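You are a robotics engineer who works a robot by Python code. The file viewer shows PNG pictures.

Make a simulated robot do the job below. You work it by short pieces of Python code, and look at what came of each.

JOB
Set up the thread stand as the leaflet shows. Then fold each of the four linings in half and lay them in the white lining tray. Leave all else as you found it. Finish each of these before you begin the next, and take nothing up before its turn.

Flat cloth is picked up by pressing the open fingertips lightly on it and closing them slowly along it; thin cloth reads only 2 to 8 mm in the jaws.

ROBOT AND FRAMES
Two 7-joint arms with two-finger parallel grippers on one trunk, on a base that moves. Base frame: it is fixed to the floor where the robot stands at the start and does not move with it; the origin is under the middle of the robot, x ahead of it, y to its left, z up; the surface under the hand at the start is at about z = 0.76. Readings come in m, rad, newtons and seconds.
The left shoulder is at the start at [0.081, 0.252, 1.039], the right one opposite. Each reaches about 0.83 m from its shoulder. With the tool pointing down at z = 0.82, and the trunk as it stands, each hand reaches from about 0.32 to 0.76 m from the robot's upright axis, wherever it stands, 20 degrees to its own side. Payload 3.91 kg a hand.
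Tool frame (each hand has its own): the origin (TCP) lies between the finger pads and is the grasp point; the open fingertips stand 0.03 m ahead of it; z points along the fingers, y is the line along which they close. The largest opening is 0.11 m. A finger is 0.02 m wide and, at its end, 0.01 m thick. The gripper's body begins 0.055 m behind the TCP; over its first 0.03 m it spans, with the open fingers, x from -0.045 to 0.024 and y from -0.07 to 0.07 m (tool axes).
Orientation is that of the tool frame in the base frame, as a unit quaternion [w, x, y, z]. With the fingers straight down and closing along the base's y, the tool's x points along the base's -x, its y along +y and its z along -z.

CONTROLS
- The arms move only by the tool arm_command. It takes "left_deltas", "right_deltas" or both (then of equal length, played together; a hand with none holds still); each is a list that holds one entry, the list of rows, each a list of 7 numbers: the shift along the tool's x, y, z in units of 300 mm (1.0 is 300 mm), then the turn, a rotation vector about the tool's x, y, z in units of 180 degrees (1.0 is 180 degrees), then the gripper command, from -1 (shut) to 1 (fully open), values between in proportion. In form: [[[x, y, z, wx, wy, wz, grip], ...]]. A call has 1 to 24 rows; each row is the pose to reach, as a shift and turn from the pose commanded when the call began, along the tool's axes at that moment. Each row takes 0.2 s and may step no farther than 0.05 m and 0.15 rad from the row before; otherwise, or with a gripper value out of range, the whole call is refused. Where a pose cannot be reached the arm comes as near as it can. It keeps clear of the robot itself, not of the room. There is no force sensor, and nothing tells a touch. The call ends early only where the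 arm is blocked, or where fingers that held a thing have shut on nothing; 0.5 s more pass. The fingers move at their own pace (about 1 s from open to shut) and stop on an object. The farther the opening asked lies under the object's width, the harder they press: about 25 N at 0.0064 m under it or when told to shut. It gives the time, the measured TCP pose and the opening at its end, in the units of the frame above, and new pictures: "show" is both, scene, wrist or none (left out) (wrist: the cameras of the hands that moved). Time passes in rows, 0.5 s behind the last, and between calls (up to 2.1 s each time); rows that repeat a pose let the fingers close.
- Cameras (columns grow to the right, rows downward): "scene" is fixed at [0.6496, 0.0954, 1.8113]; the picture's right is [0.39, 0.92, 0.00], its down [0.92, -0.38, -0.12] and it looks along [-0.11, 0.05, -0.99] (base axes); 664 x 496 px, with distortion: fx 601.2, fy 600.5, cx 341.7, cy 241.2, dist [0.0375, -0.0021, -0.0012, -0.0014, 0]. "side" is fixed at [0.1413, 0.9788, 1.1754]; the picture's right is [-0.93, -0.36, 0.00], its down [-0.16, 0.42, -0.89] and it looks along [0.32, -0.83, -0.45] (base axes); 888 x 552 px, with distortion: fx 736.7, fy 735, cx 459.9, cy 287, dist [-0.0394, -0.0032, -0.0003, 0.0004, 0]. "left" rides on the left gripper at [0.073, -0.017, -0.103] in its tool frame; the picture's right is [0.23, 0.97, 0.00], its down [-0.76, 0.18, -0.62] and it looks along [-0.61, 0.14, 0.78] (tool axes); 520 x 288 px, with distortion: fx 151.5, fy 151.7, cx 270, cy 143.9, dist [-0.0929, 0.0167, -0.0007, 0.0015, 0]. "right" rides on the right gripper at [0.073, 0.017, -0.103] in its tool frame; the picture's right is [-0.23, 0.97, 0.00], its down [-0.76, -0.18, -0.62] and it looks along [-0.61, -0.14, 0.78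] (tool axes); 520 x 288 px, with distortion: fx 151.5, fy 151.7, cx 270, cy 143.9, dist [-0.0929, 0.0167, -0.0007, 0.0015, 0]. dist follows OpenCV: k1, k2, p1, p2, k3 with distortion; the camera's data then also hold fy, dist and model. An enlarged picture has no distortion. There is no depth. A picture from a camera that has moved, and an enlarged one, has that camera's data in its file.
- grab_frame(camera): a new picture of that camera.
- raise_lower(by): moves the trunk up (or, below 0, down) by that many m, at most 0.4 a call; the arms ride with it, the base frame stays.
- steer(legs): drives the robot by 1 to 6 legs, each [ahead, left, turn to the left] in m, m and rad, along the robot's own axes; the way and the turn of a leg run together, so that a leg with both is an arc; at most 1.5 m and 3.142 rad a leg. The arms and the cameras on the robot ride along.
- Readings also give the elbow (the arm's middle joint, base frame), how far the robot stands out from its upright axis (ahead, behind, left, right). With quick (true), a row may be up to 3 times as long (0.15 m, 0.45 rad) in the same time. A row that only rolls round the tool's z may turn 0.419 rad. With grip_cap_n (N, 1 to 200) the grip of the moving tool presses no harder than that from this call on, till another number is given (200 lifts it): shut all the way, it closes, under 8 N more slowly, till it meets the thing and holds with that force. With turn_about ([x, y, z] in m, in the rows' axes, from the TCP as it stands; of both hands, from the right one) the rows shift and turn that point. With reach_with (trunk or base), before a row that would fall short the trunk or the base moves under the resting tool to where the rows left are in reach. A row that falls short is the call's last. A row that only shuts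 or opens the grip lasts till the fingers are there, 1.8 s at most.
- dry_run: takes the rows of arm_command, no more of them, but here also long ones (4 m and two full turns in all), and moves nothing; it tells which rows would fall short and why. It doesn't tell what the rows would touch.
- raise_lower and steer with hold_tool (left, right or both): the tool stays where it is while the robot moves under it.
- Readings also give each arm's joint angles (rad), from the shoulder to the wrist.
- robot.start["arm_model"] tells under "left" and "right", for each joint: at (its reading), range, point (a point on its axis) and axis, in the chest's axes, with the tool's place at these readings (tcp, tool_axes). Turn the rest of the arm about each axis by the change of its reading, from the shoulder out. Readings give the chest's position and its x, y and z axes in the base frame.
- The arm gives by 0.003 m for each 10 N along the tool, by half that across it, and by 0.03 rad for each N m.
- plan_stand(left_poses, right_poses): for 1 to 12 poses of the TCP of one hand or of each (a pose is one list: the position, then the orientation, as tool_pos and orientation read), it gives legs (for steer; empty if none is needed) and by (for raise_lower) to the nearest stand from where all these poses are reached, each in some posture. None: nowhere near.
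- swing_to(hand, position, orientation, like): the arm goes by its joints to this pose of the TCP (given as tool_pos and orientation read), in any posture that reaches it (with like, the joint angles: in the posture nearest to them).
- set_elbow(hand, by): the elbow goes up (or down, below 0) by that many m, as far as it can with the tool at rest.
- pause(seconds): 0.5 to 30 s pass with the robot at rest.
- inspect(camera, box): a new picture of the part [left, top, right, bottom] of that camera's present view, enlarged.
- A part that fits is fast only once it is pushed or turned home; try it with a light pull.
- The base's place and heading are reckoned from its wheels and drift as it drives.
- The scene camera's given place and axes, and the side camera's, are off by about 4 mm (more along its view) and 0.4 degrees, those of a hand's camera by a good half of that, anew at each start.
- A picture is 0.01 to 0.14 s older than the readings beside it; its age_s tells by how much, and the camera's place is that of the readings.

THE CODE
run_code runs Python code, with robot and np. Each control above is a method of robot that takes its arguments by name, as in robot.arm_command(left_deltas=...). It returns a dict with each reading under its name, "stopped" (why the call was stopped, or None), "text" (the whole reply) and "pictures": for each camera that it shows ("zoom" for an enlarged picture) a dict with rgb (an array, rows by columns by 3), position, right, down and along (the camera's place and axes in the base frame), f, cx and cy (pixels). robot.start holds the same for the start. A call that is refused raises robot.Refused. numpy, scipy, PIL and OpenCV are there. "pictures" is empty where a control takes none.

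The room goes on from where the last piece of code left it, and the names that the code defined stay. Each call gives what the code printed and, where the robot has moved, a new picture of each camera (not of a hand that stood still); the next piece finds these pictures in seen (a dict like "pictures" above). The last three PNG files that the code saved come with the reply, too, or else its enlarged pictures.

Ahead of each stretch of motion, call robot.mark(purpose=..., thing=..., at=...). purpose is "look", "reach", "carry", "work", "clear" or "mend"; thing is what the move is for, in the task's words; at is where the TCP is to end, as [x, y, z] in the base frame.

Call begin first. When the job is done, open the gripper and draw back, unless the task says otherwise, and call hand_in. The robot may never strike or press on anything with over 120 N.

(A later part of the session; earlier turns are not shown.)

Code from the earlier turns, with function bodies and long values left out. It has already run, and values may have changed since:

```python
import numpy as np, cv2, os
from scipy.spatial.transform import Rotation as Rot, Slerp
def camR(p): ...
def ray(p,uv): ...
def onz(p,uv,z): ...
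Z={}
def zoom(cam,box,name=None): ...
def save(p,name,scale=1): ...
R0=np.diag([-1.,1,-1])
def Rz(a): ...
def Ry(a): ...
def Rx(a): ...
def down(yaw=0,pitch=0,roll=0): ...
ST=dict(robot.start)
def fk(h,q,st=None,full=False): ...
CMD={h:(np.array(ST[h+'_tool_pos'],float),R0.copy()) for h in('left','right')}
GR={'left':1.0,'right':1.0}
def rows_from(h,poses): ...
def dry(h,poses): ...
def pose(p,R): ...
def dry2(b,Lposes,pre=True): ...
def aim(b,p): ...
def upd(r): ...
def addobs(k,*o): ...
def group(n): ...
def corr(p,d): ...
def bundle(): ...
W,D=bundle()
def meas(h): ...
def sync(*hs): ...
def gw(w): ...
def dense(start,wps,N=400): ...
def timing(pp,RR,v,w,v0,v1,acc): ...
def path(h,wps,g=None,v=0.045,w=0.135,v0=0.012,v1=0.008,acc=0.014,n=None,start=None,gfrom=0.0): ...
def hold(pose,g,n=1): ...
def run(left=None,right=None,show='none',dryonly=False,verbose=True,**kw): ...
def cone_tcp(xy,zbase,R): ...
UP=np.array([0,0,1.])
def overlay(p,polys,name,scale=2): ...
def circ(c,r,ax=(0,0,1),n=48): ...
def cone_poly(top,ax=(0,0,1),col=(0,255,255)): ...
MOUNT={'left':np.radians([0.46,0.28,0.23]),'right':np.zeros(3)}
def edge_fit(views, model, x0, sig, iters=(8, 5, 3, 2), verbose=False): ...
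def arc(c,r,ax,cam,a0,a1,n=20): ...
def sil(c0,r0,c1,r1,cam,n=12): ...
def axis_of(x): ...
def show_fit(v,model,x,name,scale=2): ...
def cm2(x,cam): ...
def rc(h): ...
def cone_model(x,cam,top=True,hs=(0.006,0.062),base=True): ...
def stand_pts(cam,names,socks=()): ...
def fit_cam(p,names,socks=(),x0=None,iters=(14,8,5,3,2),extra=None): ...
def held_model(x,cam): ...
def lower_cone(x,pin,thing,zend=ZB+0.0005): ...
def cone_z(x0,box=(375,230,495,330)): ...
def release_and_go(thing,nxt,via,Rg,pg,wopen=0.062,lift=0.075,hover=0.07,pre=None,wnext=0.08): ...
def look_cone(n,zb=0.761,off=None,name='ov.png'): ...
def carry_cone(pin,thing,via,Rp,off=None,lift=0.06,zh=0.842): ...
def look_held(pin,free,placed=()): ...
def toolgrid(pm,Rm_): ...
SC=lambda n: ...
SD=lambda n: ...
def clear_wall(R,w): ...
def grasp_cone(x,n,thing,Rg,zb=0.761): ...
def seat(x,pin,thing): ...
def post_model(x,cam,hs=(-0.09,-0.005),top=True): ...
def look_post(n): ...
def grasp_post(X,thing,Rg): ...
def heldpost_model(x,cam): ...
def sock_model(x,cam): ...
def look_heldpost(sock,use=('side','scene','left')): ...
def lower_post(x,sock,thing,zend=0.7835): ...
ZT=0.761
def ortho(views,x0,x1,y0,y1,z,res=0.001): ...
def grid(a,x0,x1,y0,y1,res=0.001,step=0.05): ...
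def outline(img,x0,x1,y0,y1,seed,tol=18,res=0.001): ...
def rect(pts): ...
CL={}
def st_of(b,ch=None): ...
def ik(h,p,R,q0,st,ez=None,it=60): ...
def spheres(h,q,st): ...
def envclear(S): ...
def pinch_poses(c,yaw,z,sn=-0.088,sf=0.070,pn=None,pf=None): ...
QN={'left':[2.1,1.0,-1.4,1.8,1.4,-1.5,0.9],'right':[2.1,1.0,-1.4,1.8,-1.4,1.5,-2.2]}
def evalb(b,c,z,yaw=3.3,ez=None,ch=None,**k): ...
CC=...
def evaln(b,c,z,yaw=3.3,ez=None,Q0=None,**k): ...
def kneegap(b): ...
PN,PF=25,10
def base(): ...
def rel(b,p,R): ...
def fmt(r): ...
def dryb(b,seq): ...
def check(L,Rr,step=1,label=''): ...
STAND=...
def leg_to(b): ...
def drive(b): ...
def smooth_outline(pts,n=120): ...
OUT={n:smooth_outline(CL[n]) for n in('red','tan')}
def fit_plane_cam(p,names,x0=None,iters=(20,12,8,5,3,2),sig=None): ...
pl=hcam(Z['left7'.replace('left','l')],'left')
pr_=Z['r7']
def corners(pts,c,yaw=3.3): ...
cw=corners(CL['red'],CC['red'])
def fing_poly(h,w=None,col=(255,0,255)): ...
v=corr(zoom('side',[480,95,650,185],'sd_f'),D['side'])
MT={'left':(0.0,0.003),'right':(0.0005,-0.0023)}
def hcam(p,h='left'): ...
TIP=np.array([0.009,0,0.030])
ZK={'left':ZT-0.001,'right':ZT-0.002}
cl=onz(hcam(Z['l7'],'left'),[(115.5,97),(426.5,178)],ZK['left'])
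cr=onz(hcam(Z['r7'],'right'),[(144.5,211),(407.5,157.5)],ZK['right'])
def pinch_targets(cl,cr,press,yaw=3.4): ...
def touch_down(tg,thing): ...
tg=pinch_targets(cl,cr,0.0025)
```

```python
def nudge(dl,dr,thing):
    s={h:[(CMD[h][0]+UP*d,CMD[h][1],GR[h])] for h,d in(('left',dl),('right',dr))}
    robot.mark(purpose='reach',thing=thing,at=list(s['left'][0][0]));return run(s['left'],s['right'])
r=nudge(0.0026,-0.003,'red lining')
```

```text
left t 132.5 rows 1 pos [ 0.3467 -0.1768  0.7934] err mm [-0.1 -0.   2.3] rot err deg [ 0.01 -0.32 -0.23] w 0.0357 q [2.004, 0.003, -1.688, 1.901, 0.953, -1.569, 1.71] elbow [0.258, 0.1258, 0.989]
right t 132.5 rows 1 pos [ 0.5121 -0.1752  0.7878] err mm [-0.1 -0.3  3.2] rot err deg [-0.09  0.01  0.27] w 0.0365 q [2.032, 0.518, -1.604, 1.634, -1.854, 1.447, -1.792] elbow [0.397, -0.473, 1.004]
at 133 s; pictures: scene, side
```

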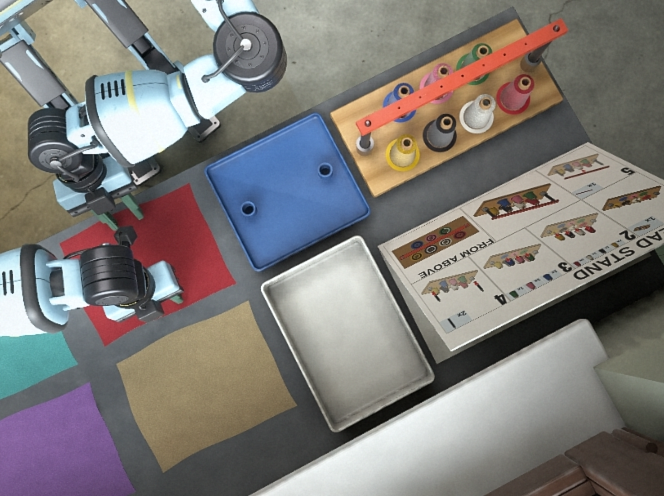

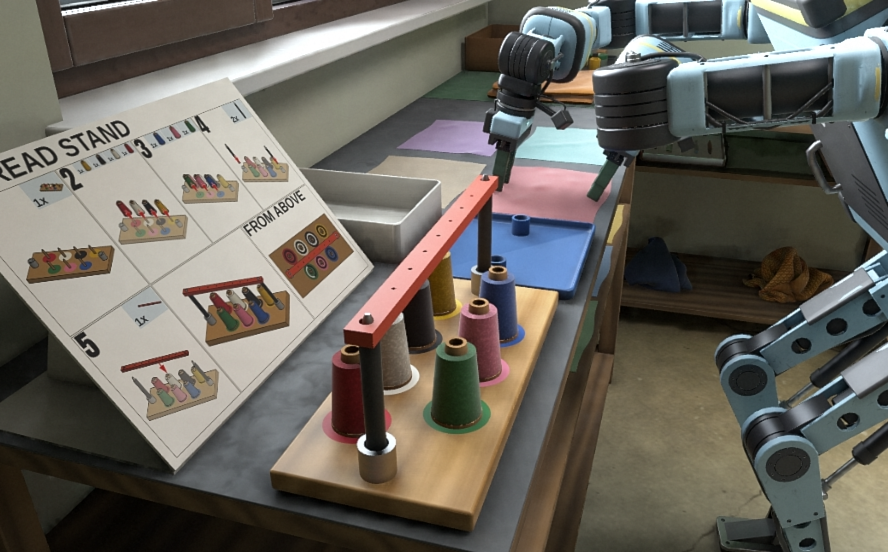

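```python
def pinch(thing,dl=0,dr=0):
    gs=[gw(w) for w in(0.030,0.024,0.018,0.012)]+[-1,-1]
    s={h:[(CMD[h][0]+UP*d,CMD[h][1],g) for g in gs] for h,d in(('left',dl),('right',dr))}
    robot.mark(purpose='work',thing=thing,at=list(s['left'][0][0]));return run(s['left'],s['right'])
r=pinch('red lining',0,0.001)
for i,h in enumerate(('left','right')): save(zoom(h,[130,30,410,185],h[0]+'8'),'ov%d.png'%(i+1),2)
save(zoom('side',[480,130,650,230],'sd_f'),'ov3.png')
```

```text
left t 139.7 rows 6 pos [ 0.3467 -0.1762  0.7934] err mm [-0.1  0.6  2.3] rot err deg [ 0.16 -0.31  0.16] w 0.0026 q [2.004, 0.002, -1.688, 1.899, 0.955, -1.574, 1.712] elbow [0.258, 0.1258, 0.989]
right t 139.7 rows 6 pos [ 0.5118 -0.1741  0.7881] err mm [-0.4  0.8  2.5] rot err deg [ 0.25 -0.09  0.3 ] w 0.0084 q [2.032, 0.52, -1.602, 1.639, -1.855, 1.442, -1.789] elbow [0.397, -0.473, 1.004]
at 140 s; pictures: scene, right, left, side, ov1.png, ov2.png, ov3.png
```

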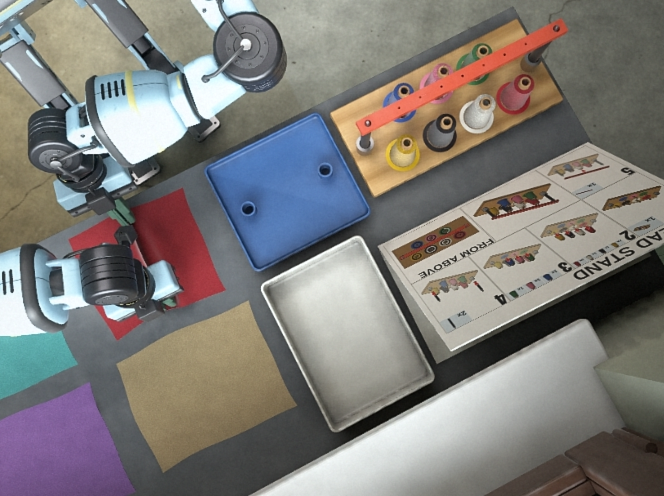

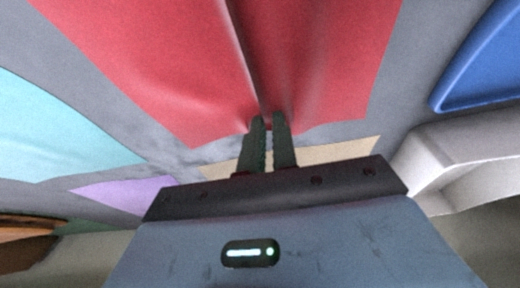

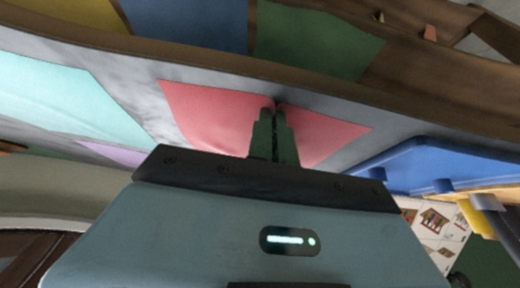

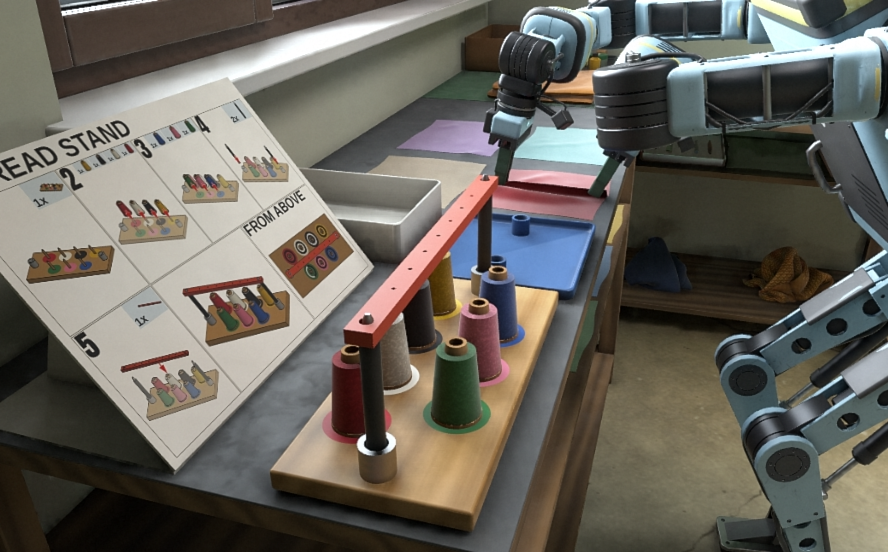

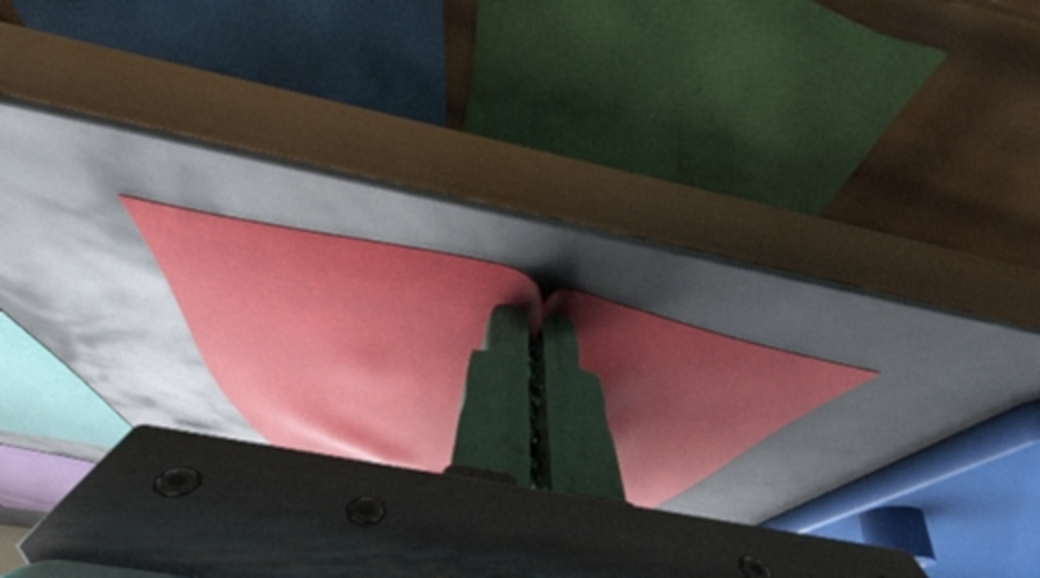

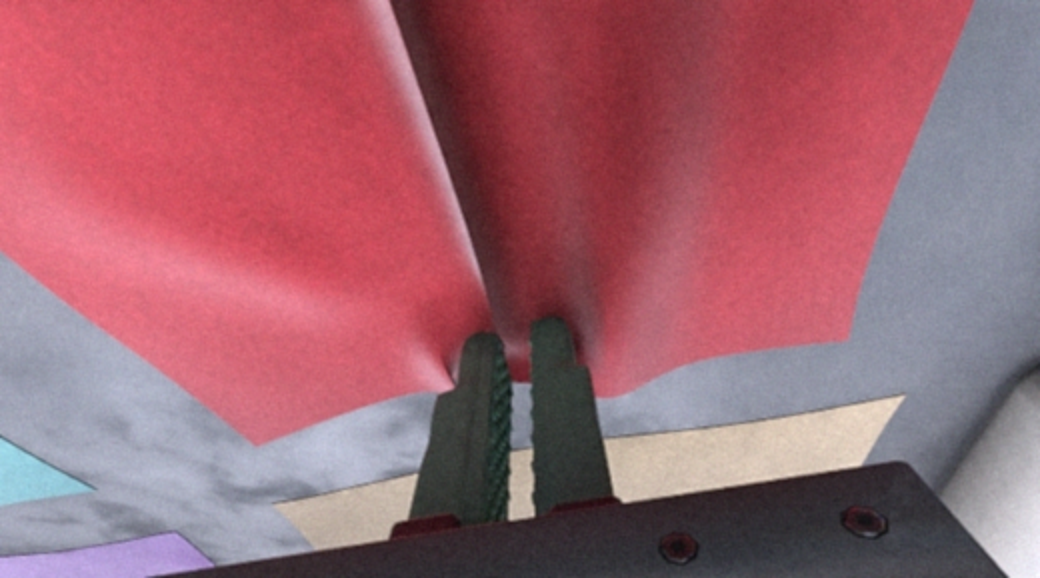

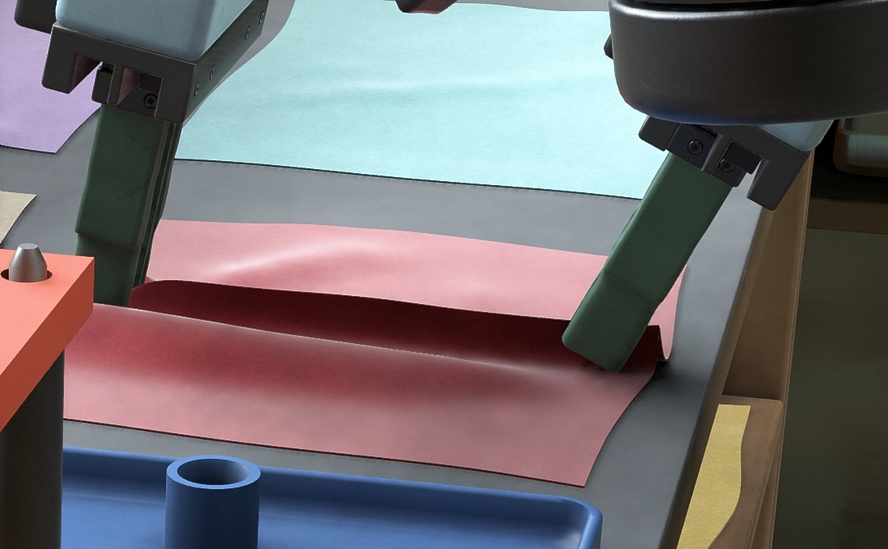

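```python
def lift(zs,thing,purpose='work'):
    s={}
    for h in('left','right'):
        p,R=CMD[h];p=p.copy();p[2]=meas(h)[0][2];s[h]=[(p+UP*z,R,GR[h]) for z in zs]
    robot.mark(purpose=purpose,thing=thing,at=list(s['left'][-1][0]));return run(s['left'],s['right'])
def pics(sidebox=(470,110,660,240),box=(130,10,410,165)):
    for i,h in enumerate(('left','right')): save(zoom(h,box,h[0]+'8'),'ov%d.png'%(i+1),2)
    save(zoom('side',sidebox,'sd_f'),'ov3.png')
r=lift([0.004,0.012,0.024,0.038,0.05],'red lining');pics()
```

```text
left t 141.8 rows 5 pos [ 0.3472 -0.1758  0.8424] err mm [ 0.4  1.  -1. ] rot err deg [ 0.15 -0.07  0.15] w 0.002 q [2.063, 0.005, -1.585, 1.925, 1.045, -1.648, 1.688] elbow [0.261, 0.127, 1.012]
right t 141.8 rows 5 pos [ 0.512  -0.175   0.8379] err mm [-0.2 -0.1 -0.2] rot err deg [0.02 0.02 0.28] w 0.0017 q [2.105, 0.527, -1.555, 1.658, -1.784, 1.525, -1.798] elbow [0.3989, -0.4749, 1.028]
at 142 s; pictures: scene, right, left, side, ov1.png, ov2.png, ov3.png
```

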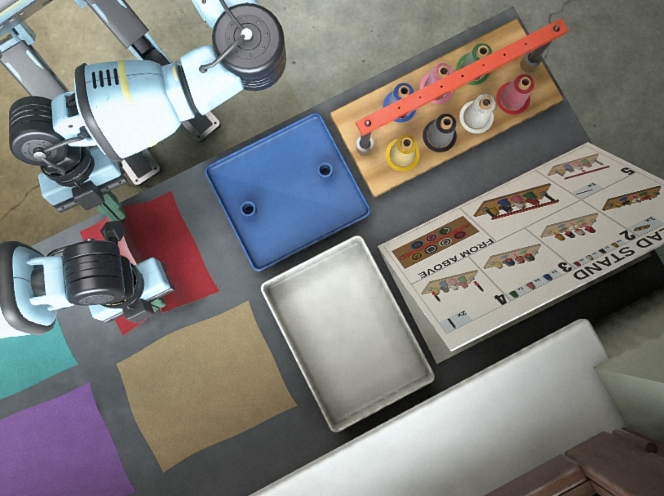

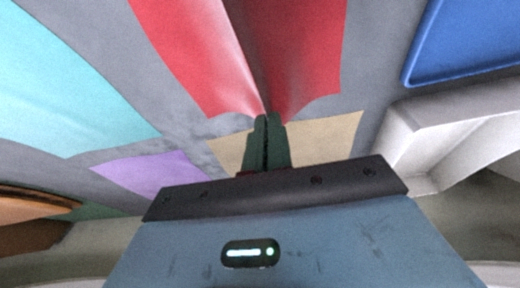

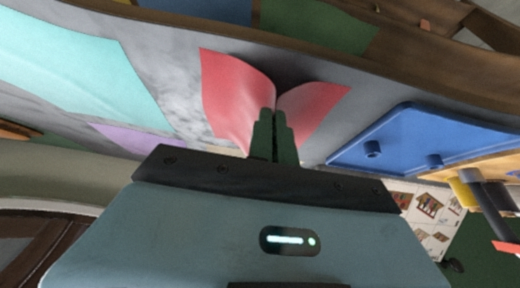

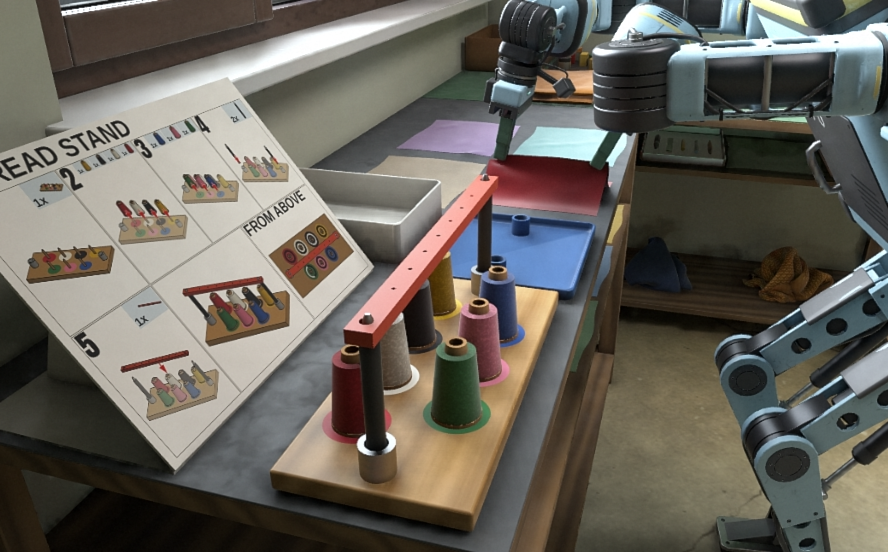

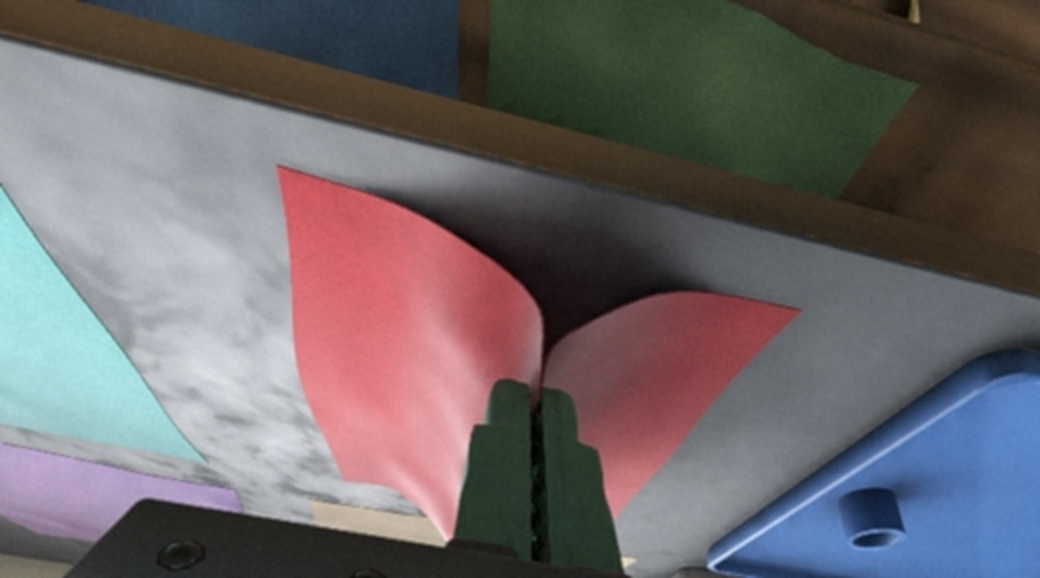

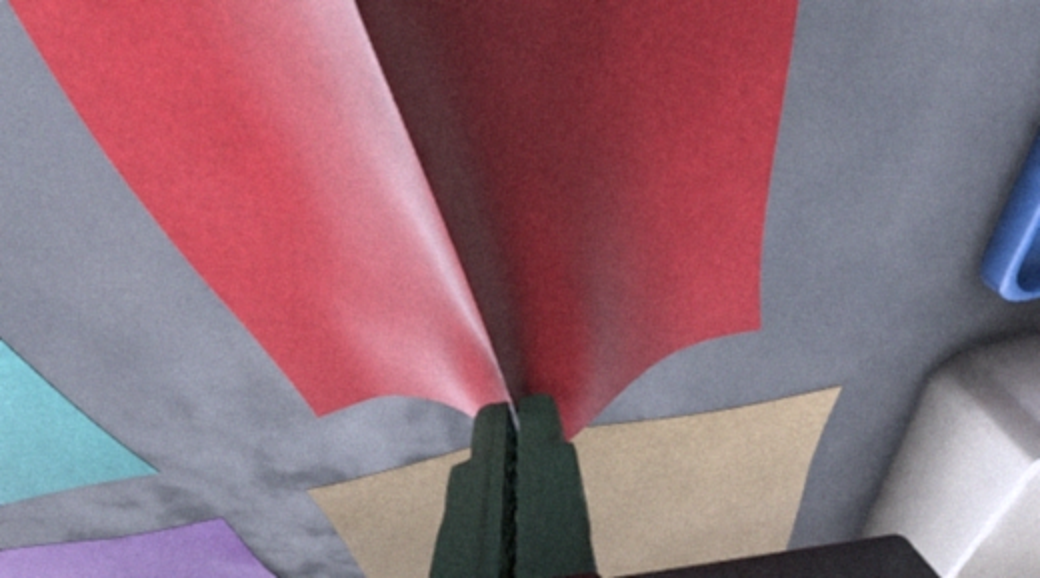

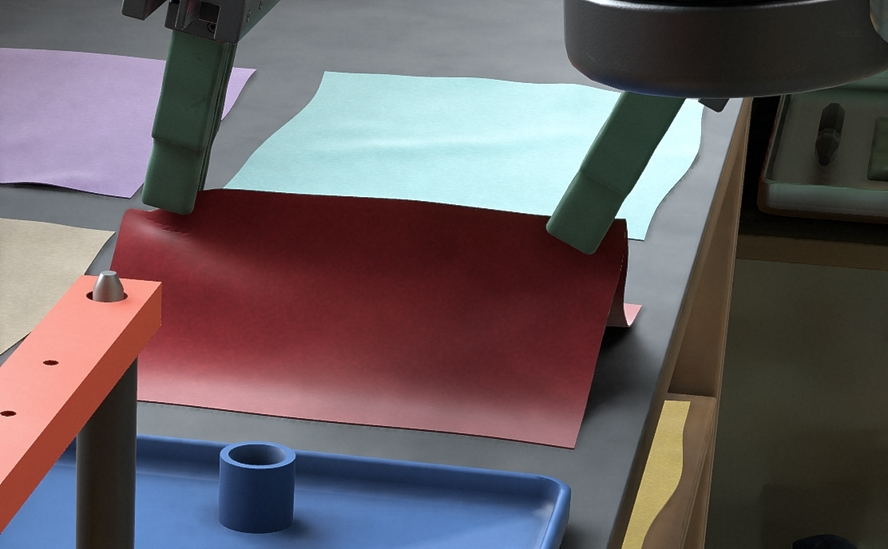

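```python
r=lift([0.012,0.032,0.056,0.08,0.102,0.12,0.132],'red lining');pics(sidebox=(450,60,680,240))
```

```text
left t 143.8 rows 7 pos [ 0.3467 -0.1755  0.9735] err mm [-0.1  1.3 -0.9] rot err deg [ 0.12 -0.07 -0.21] w 0.002 q [2.313, 0.002, -1.391, 1.883, 1.339, -1.731, 1.628] elbow [0.2571, 0.1251, 1.1029]
right t 143.8 rows 7 pos [ 0.5124 -0.1749  0.9698] err mm [ 0.2 -0.  -0.1] rot err deg [0.02 0.13 0.28] w 0.0017 q [2.297, 0.499, -1.436, 1.595, -1.606, 1.724, -1.847] elbow [0.3961, -0.4668, 1.092]
at 145 s; pictures: scene, right, left, side, ov1.png, ov2.png, ov3.png
```

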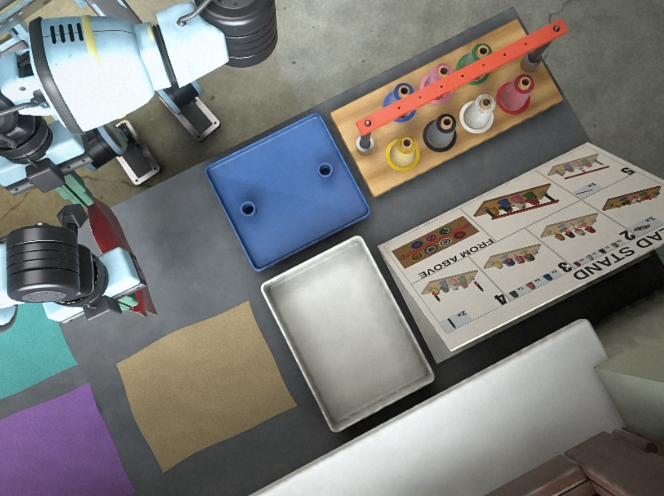

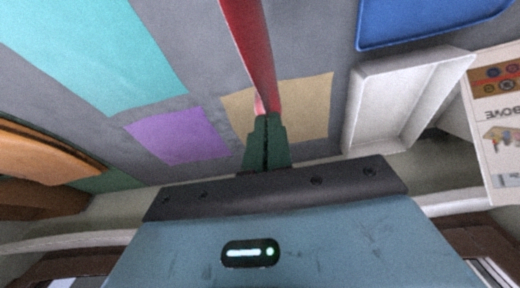

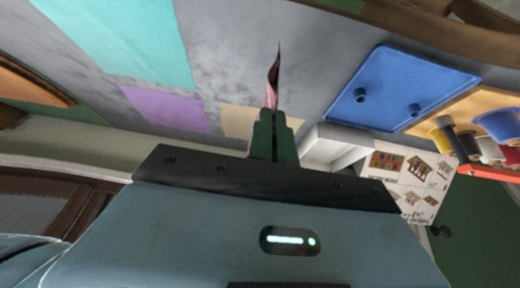

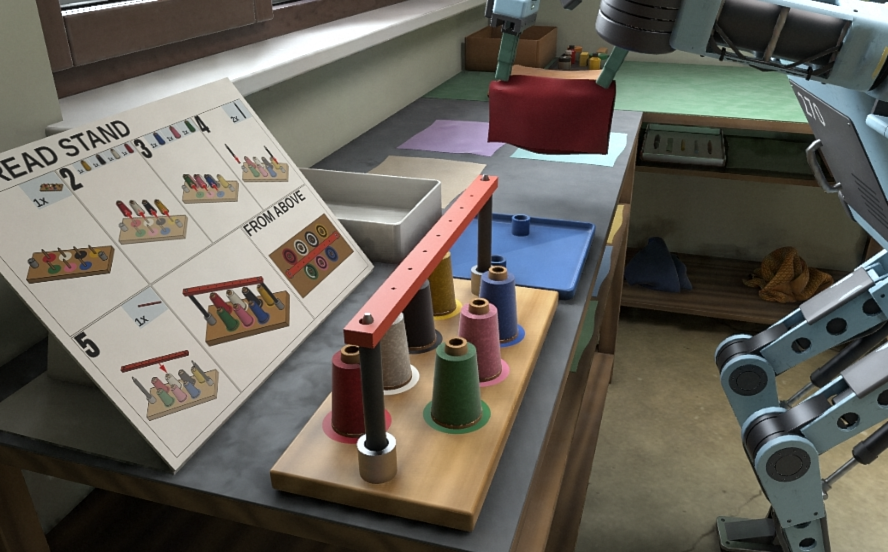

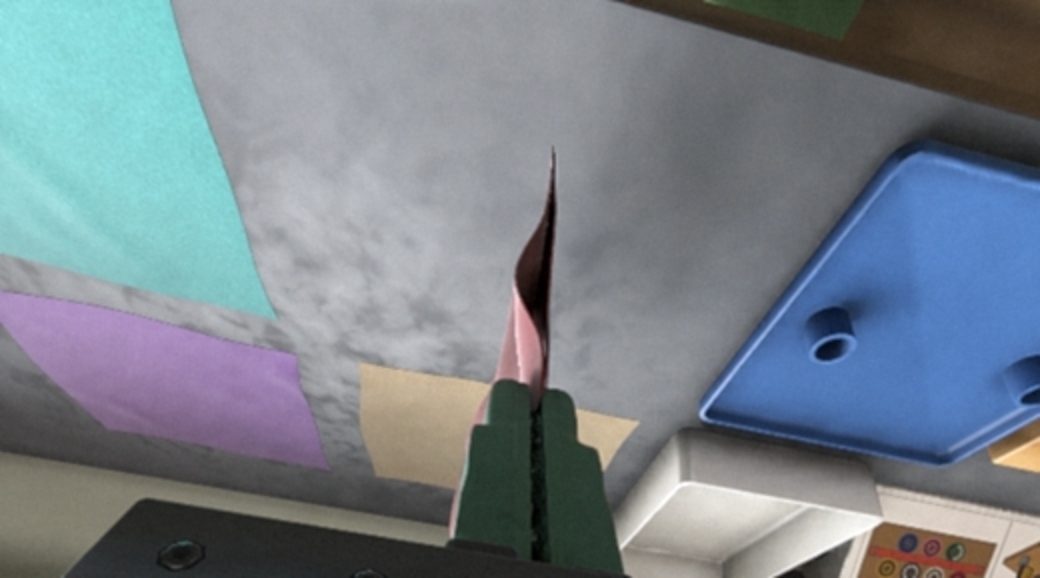

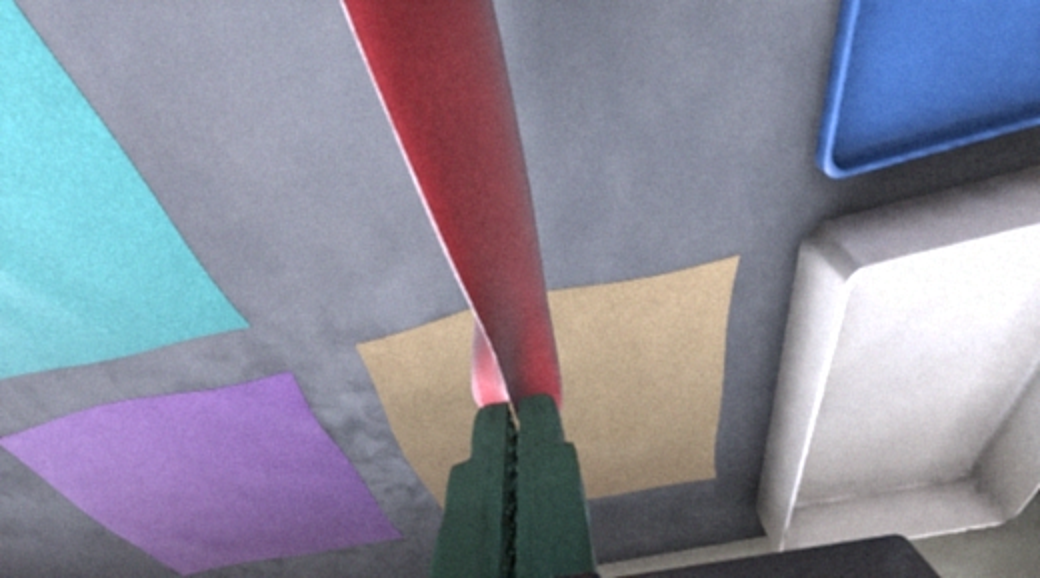

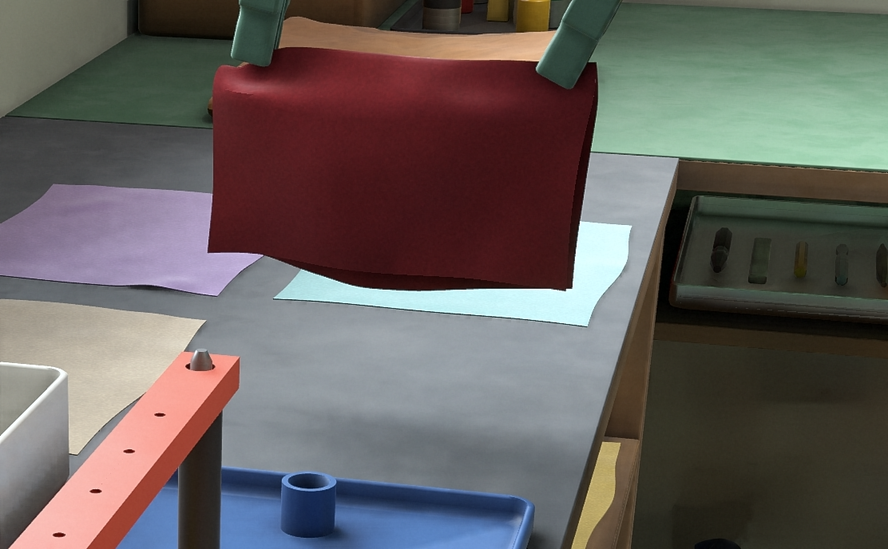

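```python
def ony(p,uv,y):
    v=np.atleast_2d(ray(p,uv));o=np.array(p['position']);return o+v*((y-o[1])/v[:,1])[:,None]
v=SD('sd_f');print(ony(v,[(208,252),(400,290),(572,290),(215,67),(597,63),(270,65),(570,88)],-0.182))
vt=corr(zoom('scene',[250,228,445,440],'sc_tray2'),D['scene'])
EXT=(0.50,0.86,-0.05,0.25)
save(grid(ortho([vt],*EXT,0.819,res=0.0005)[0],*EXT,res=0.0005,step=0.02),'ov1.png')
save(grid(ortho([vt],*EXT,0.765,res=0.0005)[0],*EXT,res=0.0005,step=0.02),'ov2.png')
```

```text
[[ 0.5401 -0.182   0.8357]
 [ 0.4288 -0.182   0.8253]
 [ 0.3355 -0.182   0.8349]
 [ 0.5375 -0.182   0.9375]
 [ 0.3331 -0.182   0.9532]
 [ 0.5065 -0.182   0.9407]
 [ 0.3457 -0.182   0.9398]]
at 145 s; pictures: ov1.png, ov2.png
```

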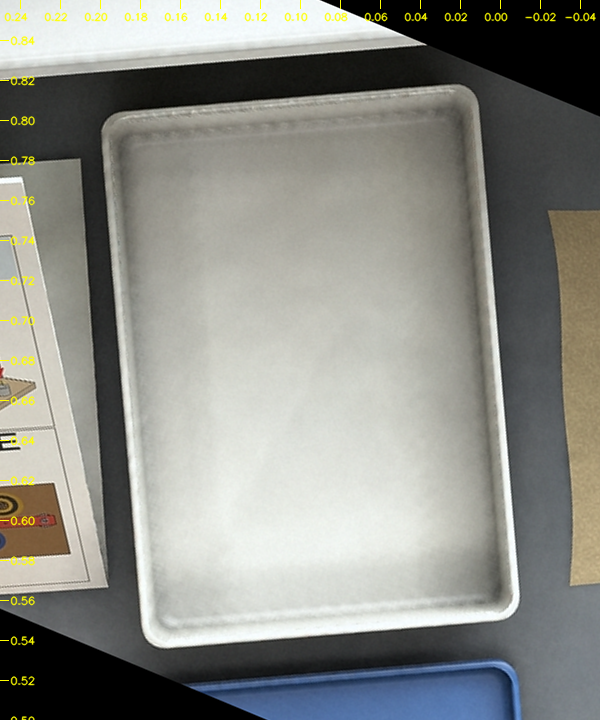

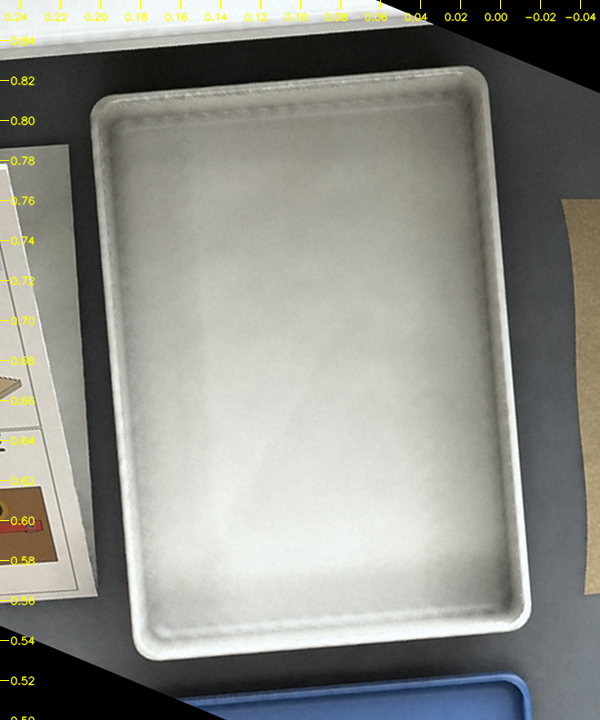

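```python
TC=np.array([0.677,0.0945,0]);TY=4.5;TU,TV=Rz(TY)[:,0],Rz(TY)[:,1];ZF=0.765
robot.mark(purpose='carry',thing='red lining',at=list(TC+TU*-0.09+TV*0.035+UP*0.81))
r=drive(STAND['tray']);pics(sidebox=(300,60,600,260),box=(120,0,420,170))
```

```text
drove: t 150.7 stopped in leg 1: the robot was blocked (the scanner: something stands in the base's way); the commanded pose is now the measured one [ 0.0229 -0.0535 15.5272] L [0.4456, -0.0346, 0.9736] R [0.6112, -0.0346, 0.9697] w 0.002 0.0017 chest [0.0838, -0.0382, 1.0549]
time_s: 150.7
left_tool_pos: [0.4456, -0.0346, 0.9736]
left_orientation: [0.217, -0.024, 0.976, 0.005]
left_width: 0.002
left_joint angles: [2.313, 0.0, -1.391, 1.883, 1.339, -1.731, 1.63]
left_elbow: [0.3581, 0.267, 1.103]
right_tool_pos: [0.6112, -0.0346, 0.9697]
right_orientation: [0.086, -0.029, 0.996, 0.003]
right_width: 0.0017
right_joint angles: [2.297, 0.501, -1.436, 1.595, -1.606, 1.723, -1.847]
right_elbow: [0.493, -0.326, 1.0919]
trunk travel left (down, up): [-0.306, 0.209]
robot x, y, heading: [0.0229, -0.0535, 0.271]
stands out: [0.61, 0.32, 0.31, 0.45]
chest position: [0.0838, -0.0382, 1.0549]
chest axes: [[0.8064, 0.2194, -0.5492], [-0.2625, 0.9649, 0.0], [0.53, 0.1442, 0.8357]]
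stopped in leg 1: the robot was blocked (the scanner: something stands in the base's way); the commanded pose is now the measured one
Traceback (most recent call last):
  File "code77", line 4, in <module>
    r=drive(STAND['tray']);pics(sidebox=(300,60,600,260),box=(120,0,420,170))
  File "code68", line 9, in drive
    if r['stopped']: print(r['text']);raise RuntimeError
                                      ^^^^^^^^^^^^^^^^^^
RuntimeError
at 151 s; pictures: scene, right, left, side
```

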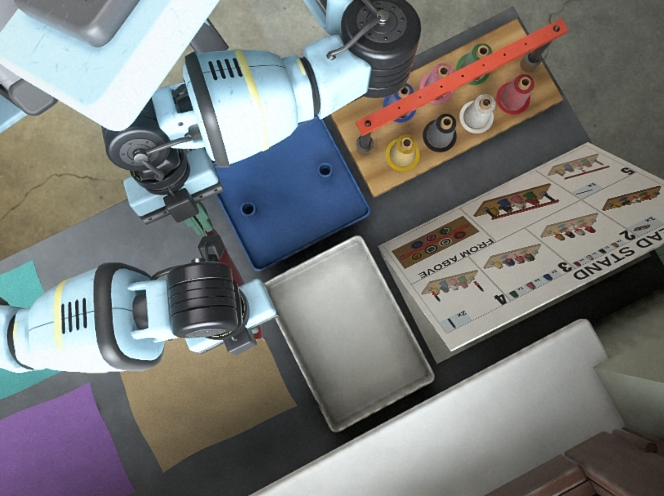

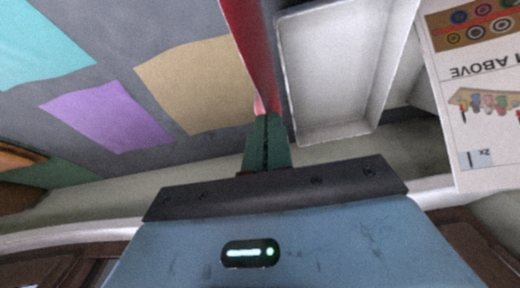

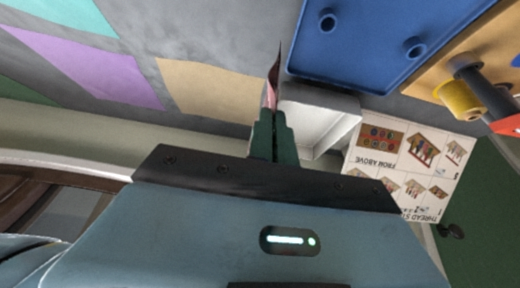

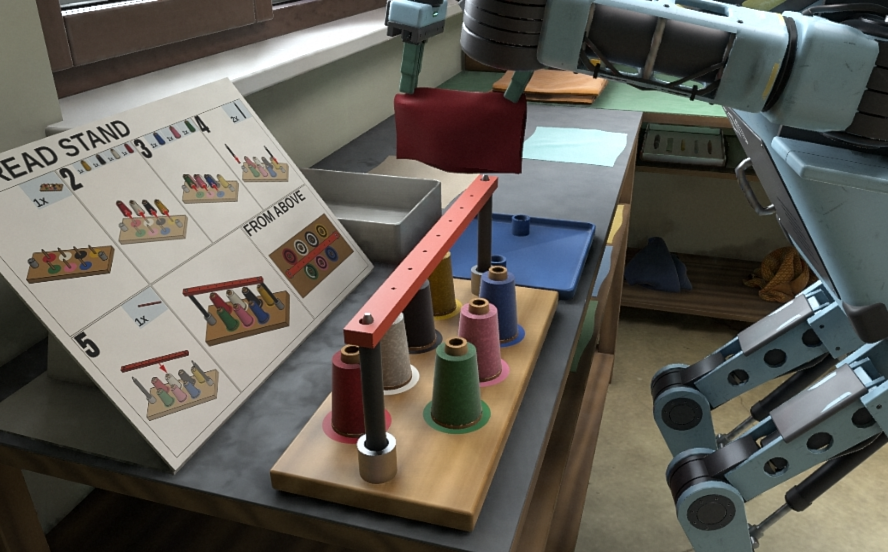

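```python
print(kneegap(base()))
def tray_poses(v,h,u=0.003,pn=None,pf=None,roll=0,sep=0.1615):
    o={}
    for hd,s,pt in(('left',-0.091,pn or PN),('right',-0.091+sep,pf or PF)):
        R=Rz(TY)@Rx(roll if hd=='right' else 0)@Ry(-pt)@R0;o[hd]=(TC+TU*(u+s)+TV*v+UP*(ZF+h)-R@TIP,R)
    return o
def evalp(b,ps,ez):
    st=st_of(b);S={};Q={};E={}
    for h in ps:
        Q[h],E[h]=ik(h,*ps[h],QN[h],st,ez=ez[h],it=25);S[h]=spheres(h,Q[h],st)
    dd=(np.linalg.norm(S['left'][:,None,:3]-S['right'][None,:,:3],axis=2)-S['left'][:,None,3]-S['right'][None,:,3])
    env={k_:min(envclear(S[h])[k_] for h in S) for k_ in('bar','sill','leaf')}
    return dict(err=max(E.values()),arms=dd.min(),pair=np.unravel_index(dd.argmin(),dd.shape),Q=Q,**env)
G0=kneegap(base())+0.004
for pn,pf in[(25,10),(30,17)]:
  for th in(15.5,22,30):
    for by in(-0.06,-0.02,0.02,0.06):
        b=[0,by,th];b[0]=kneegap(b)-G0
        r1=evalp(b,tray_poses(0.035,0.012,pn=pn,pf=pf),{'left':1.06,'right':1.02});r2=evalp(b,tray_poses(-0.07,0.17,pn=pn,pf=pf),{'left':1.13,'right':1.09})
        print(pn,pf,np.round(b,3),' | '.join('err %.3f arms %.3f bar %.3f Lq2 %.2f Lq4 %.2f Rq4 %.2f'%(r['err'],r['arms'],r['bar'],r['Q']['left'][1],r['Q']['left'][3],r['Q']['right'][3]) for r in(r1,r2)))
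```

```text
0.09438840125792047
25 10 [ 0.019 -0.06  15.5  ] err 0.078 arms -0.013 bar 0.032 Lq2 0.29 Lq4 1.61 Rq4 0.41 | err 0.059 arms -0.010 bar 0.143 Lq2 0.03 Lq4 1.39 Rq4 0.36
25 10 [ 0.016 -0.02  15.5  ] err 0.262 arms 0.003 bar 0.033 Lq2 0.18 Lq4 1.56 Rq4 0.40 | err 0.000 arms -0.004 bar 0.142 Lq2 -0.09 Lq4 1.29 Rq4 0.40
25 10 [ 0.013  0.02  15.5  ] err 0.164 arms 0.005 bar 0.033 Lq2 0.07 Lq4 1.48 Rq4 0.38 | err 0.000 arms 0.008 bar 0.143 Lq2 -0.21 Lq4 1.16 Rq4 0.64
25 10 [ 0.01  0.06 15.5 ] err 0.000 arms 0.002 bar 0.034 Lq2 -0.04 Lq4 1.39 Rq4 0.38 | err 0.000 arms 0.008 bar 0.145 Lq2 -0.35 Lq4 0.99 Rq4 0.77
25 10 [ 0.005 -0.06  22.   ] err 0.033 arms 0.007 bar 0.031 Lq2 0.09 Lq4 1.39 Rq4 0.36 | err 0.000 arms 0.007 bar 0.156 Lq2 -0.17 Lq4 1.15 Rq4 0.44
25 10 [ 0.002 -0.02  22.   ] err 0.179 arms 0.008 bar 0.031 Lq2 -0.02 Lq4 1.33 Rq4 0.32 | err 0.000 arms 0.017 bar 0.156 Lq2 -0.29 Lq4 1.03 Rq4 0.68
25 10 [-0.001  0.02  22.   ] err 0.000 arms 0.010 bar 0.031 Lq2 -0.13 Lq4 1.25 Rq4 0.40 | err 0.022 arms 0.022 bar 0.160 Lq2 -0.40 Lq4 0.86 Rq4 0.82
25 10 [-0.004  0.06  22.   ] err 0.000 arms 0.023 bar 0.031 Lq2 -0.24 Lq4 1.14 Rq4 0.68 | err 0.114 arms 0.019 bar 0.168 Lq2 -0.40 Lq4 0.72 Rq4 0.91
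25 10 [-0.009 -0.06  30.   ] err 0.118 arms 0.013 bar 0.035 Lq2 -0.18 Lq4 1.09 Rq4 0.33 | err 0.036 arms 0.030 bar 0.184 Lq2 -0.40 Lq4 0.79 Rq4 0.78
25 10 [-0.012 -0.02  30.   ] err 0.000 arms 0.025 bar 0.035 Lq2 -0.29 Lq4 1.02 Rq4 0.54 | err 0.115 arms 0.034 bar 0.176 Lq2 -0.40 Lq4 0.69 Rq4 0.91
25 10 [-0.015  0.02  30.   ] err 0.002 arms 0.032 bar 0.034 Lq2 -0.40 Lq4 0.91 Rq4 0.77 | err 0.125 arms 0.090 bar 0.187 Lq2 -0.40 Lq4 0.52 Rq4 1.00
25 10 [-0.018  0.06  30.   ] err 0.087 arms 0.030 bar 0.026 Lq2 -0.40 Lq4 0.82 Rq4 0.92 | err 0.273 arms 0.087 bar 0.174 Lq2 -0.40 Lq4 0.72 Rq4 1.06
30 17 [ 0.019 -0.06  15.5  ] err 0.224 arms 0.015 bar 0.023 Lq2 0.31 Lq4 1.69 Rq4 0.45 | err 0.000 arms 0.015 bar 0.143 Lq2 0.05 Lq4 1.48 Rq4 0.59
30 17 [ 0.016 -0.02  15.5  ] err 0.103 arms 0.009 bar 0.024 Lq2 0.20 Lq4 1.63 Rq4 0.43 | err 0.000 arms 0.020 bar 0.142 Lq2 -0.06 Lq4 1.38 Rq4 0.79
30 17 [ 0.013  0.02  15.5  ] err 0.000 arms 0.018 bar 0.024 Lq2 0.09 Lq4 1.56 Rq4 0.53 | err 0.000 arms 0.021 bar 0.143 Lq2 -0.18 Lq4 1.26 Rq4 0.92
30 17 [ 0.01  0.06 15.5 ] err 0.000 arms 0.025 bar 0.025 Lq2 -0.03 Lq4 1.46 Rq4 0.76 | err 0.000 arms 0.019 bar 0.144 Lq2 -0.32 Lq4 1.10 Rq4 1.01
30 17 [ 0.005 -0.06  22.   ] err 0.153 arms 0.011 bar 0.023 Lq2 0.11 Lq4 1.48 Rq4 0.38 | err 0.000 arms 0.026 bar 0.156 Lq2 -0.13 Lq4 1.26 Rq4 0.80
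30 17 [ 0.002 -0.02  22.   ] err 0.000 arms 0.021 bar 0.023 Lq2 0.01 Lq4 1.42 Rq4 0.51 | err 0.000 arms 0.027 bar 0.156 Lq2 -0.25 Lq4 1.14 Rq4 0.94
30 17 [-0.001  0.02  22.   ] err 0.000 arms 0.030 bar 0.023 Lq2 -0.10 Lq4 1.34 Rq4 0.77 | err 0.000 arms 0.026 bar 0.158 Lq2 -0.38 Lq4 1.00 Rq4 1.04
30 17 [-0.004  0.06  22.   ] err 0.000 arms 0.033 bar 0.023 Lq2 -0.22 Lq4 1.24 Rq4 0.93 | err 0.083 arms 0.013 bar 0.165 Lq2 -0.40 Lq4 0.84 Rq4 1.12
30 17 [-0.009 -0.06  30.   ] err 0.000 arms 0.030 bar 0.028 Lq2 -0.14 Lq4 1.20 Rq4 0.59 | err 0.000 arms 0.033 bar 0.181 Lq2 -0.39 Lq4 0.94 Rq4 1.00
30 17 [-0.012 -0.02  30.   ] err 0.000 arms 0.036 bar 0.027 Lq2 -0.24 Lq4 1.13 Rq4 0.83 | err 0.077 arms 0.023 bar 0.172 Lq2 -0.40 Lq4 0.82 Rq4 1.11
30 17 [-0.015  0.02  30.   ] err 0.000 arms 0.036 bar 0.027 Lq2 -0.36 Lq4 1.04 Rq4 0.99 | err 0.152 arms 0.043 bar 0.170 Lq2 -0.40 Lq4 0.74 Rq4 1.18
30 17 [-0.018  0.06  30.   ] err 0.055 arms 0.026 bar 0.016 Lq2 -0.40 Lq4 0.93 Rq4 1.10 | err 0.180 arms 0.105 bar 0.178 Lq2 -0.40 Lq4 0.60 Rq4 1.24
at 151 s; pictures: none, as the robot has not moved
```

```python
def tray_poses(v,h,u=0.006,pn=32,pf=20,rl=0,rr=0,sep=0.1615,off=None):
    o={}
    for hd,s,pt,ro in(('left',-0.091,pn,rl),('right',-0.091+sep,pf,rr)):
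        R=Rz(TY)@Rx(ro)@Ry(-pt)@R0;o[hd]=(TC+TU*(u+s)+TV*v+UP*(ZF+h)-R@TIP+(off[hd] if off else 0),R)
    return o
tipL_=meas('left')[0]+meas('left')[1]@TIP;tipR_=meas('right')[0]+meas('right')[1]@TIP;print(tipL_,tipR_,np.linalg.norm((tipR_-tipL_)[:2]))
for th,by in[(15.5,0.01),(15.5,0.03),(15.5,0.05),(20,0.0),(20,0.02)]:
    b=[0,by,th];b[0]=kneegap(b)-G0
    for pn,pf in[(32,18),(33,21)]:
        r1=evalp(b,tray_poses(0.035,0.012,pn=pn,pf=pf,rl=-3,rr=6),{'left':1.10,'right':1.02});r2=evalp(b,tray_poses(-0.07,0.175,pn=pn,pf=pf,rl=-10),{'left':1.16,'right':1.09});r3=evalp(b,tray_poses(-0.07,0.105,pn=pn,pf=pf,rl=-10),{'left':1.13,'right':1.06})
        print(pn,pf,np.round(b,3),' | '.join('err %.3f arms %.3f bar %.3f sill %.3f leaf %.3f Lq2 %.2f Rq4 %.2f'%(r['err'],r['arms'],r['bar'],r['sill'],r['leaf'],r['Q']['left'][1],r['Q']['right'][3]) for r in(r1,r3,r2)))
```

```text
[ 0.4502 -0.0344  0.9426] [ 0.6075 -0.0348  0.9386] 0.15732681987871341
32 18 [ 0.014  0.01  15.5  ] err 0.000 arms 0.036 bar 0.030 sill 0.046 leaf 0.041 Lq2 0.09 Rq4 0.62 | err 0.000 arms 0.036 bar 0.121 sill 0.030 leaf 0.115 Lq2 -0.08 Rq4 0.97 | err 0.000 arms 0.027 bar 0.170 sill 0.046 leaf 0.125 Lq2 -0.06 Rq4 0.89
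33 21 [ 0.014  0.01  15.5  ] err 0.000 arms 0.034 bar 0.028 sill 0.051 leaf 0.039 Lq2 0.09 Rq4 0.74 | err 0.000 arms 0.034 bar 0.120 sill 0.036 leaf 0.116 Lq2 -0.08 Rq4 1.05 | err 0.000 arms 0.026 bar 0.168 sill 0.049 leaf 0.125 Lq2 -0.06 Rq4 0.98
32 18 [ 0.012  0.03  15.5  ] err 0.000 arms 0.036 bar 0.030 sill 0.046 leaf 0.041 Lq2 0.03 Rq4 0.73 | err 0.000 arms 0.036 bar 0.121 sill 0.030 leaf 0.115 Lq2 -0.14 Rq4 1.02 | err 0.000 arms 0.026 bar 0.170 sill 0.046 leaf 0.125 Lq2 -0.12 Rq4 0.94
33 21 [ 0.012  0.03  15.5  ] err 0.000 arms 0.034 bar 0.028 sill 0.051 leaf 0.039 Lq2 0.03 Rq4 0.83 | err 0.000 arms 0.034 bar 0.120 sill 0.036 leaf 0.116 Lq2 -0.14 Rq4 1.09 | err 0.000 arms 0.025 bar 0.168 sill 0.049 leaf 0.125 Lq2 -0.12 Rq4 1.03
32 18 [ 0.011  0.05  15.5  ] err 0.000 arms 0.036 bar 0.030 sill 0.046 leaf 0.041 Lq2 -0.03 Rq4 0.82 | err 0.000 arms 0.036 bar 0.121 sill 0.030 leaf 0.115 Lq2 -0.20 Rq4 1.06 | err 0.000 arms 0.026 bar 0.170 sill 0.046 leaf 0.125 Lq2 -0.18 Rq4 0.99
33 21 [ 0.011  0.05  15.5  ] err 0.000 arms 0.034 bar 0.028 sill 0.051 leaf 0.039 Lq2 -0.03 Rq4 0.91 | err 0.000 arms 0.034 bar 0.120 sill 0.036 leaf 0.116 Lq2 -0.20 Rq4 1.13 | err 0.000 arms 0.024 bar 0.168 sill 0.049 leaf 0.125 Lq2 -0.18 Rq4 1.07
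32 18 [ 0.005  0.    20.   ] err 0.000 arms 0.036 bar 0.029 sill 0.046 leaf 0.041 Lq2 -0.02 Rq4 0.72 | err 0.000 arms 0.036 bar 0.123 sill 0.030 leaf 0.115 Lq2 -0.18 Rq4 1.03 | err 0.000 arms 0.030 bar 0.171 sill 0.046 leaf 0.125 Lq2 -0.16 Rq4 0.95
33 21 [ 0.005  0.    20.   ] err 0.000 arms 0.034 bar 0.027 sill 0.051 leaf 0.039 Lq2 -0.02 Rq4 0.82 | err 0.000 arms 0.034 bar 0.122 sill 0.036 leaf 0.116 Lq2 -0.18 Rq4 1.10 | err 0.000 arms 0.028 bar 0.170 sill 0.049 leaf 0.125 Lq2 -0.16 Rq4 1.04
32 18 [ 0.003  0.02  20.   ] err 0.000 arms 0.036 bar 0.029 sill 0.046 leaf 0.041 Lq2 -0.07 Rq4 0.82 | err 0.000 arms 0.036 bar 0.123 sill 0.030 leaf 0.115 Lq2 -0.24 Rq4 1.07 | err 0.000 arms 0.029 bar 0.171 sill 0.046 leaf 0.125 Lq2 -0.22 Rq4 1.00
33 21 [ 0.003  0.02  20.   ] err 0.000 arms 0.034 bar 0.027 sill 0.051 leaf 0.039 Lq2 -0.07 Rq4 0.90 | err 0.000 arms 0.034 bar 0.122 sill 0.036 leaf 0.116 Lq2 -0.24 Rq4 1.15 | err 0.000 arms 0.028 bar 0.170 sill 0.049 leaf 0.125 Lq2 -0.22 Rq4 1.09
at 151 s; pictures: none, as the robot has not moved
```

```python
STAND['tray']=(0.011,0.015,15.5)
robot.mark(purpose='carry',thing='red lining',at=list(tray_poses(0.035,0.012)['left'][0]))
r=drive(STAND['tray']);pics(sidebox=(330,60,600,260),box=(130,0,450,180))
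```

```text
drove: t 152.2 None [ 0.0132  0.0116 14.9542] L [0.4346, 0.0304, 0.9734] R [0.6004, 0.03, 0.9694] w 0.002 0.0017 chest [0.0731, 0.0275, 1.0551]
at 153 s; pictures: scene, right, left, side, ov1.png, ov2.png, ov3.png
```

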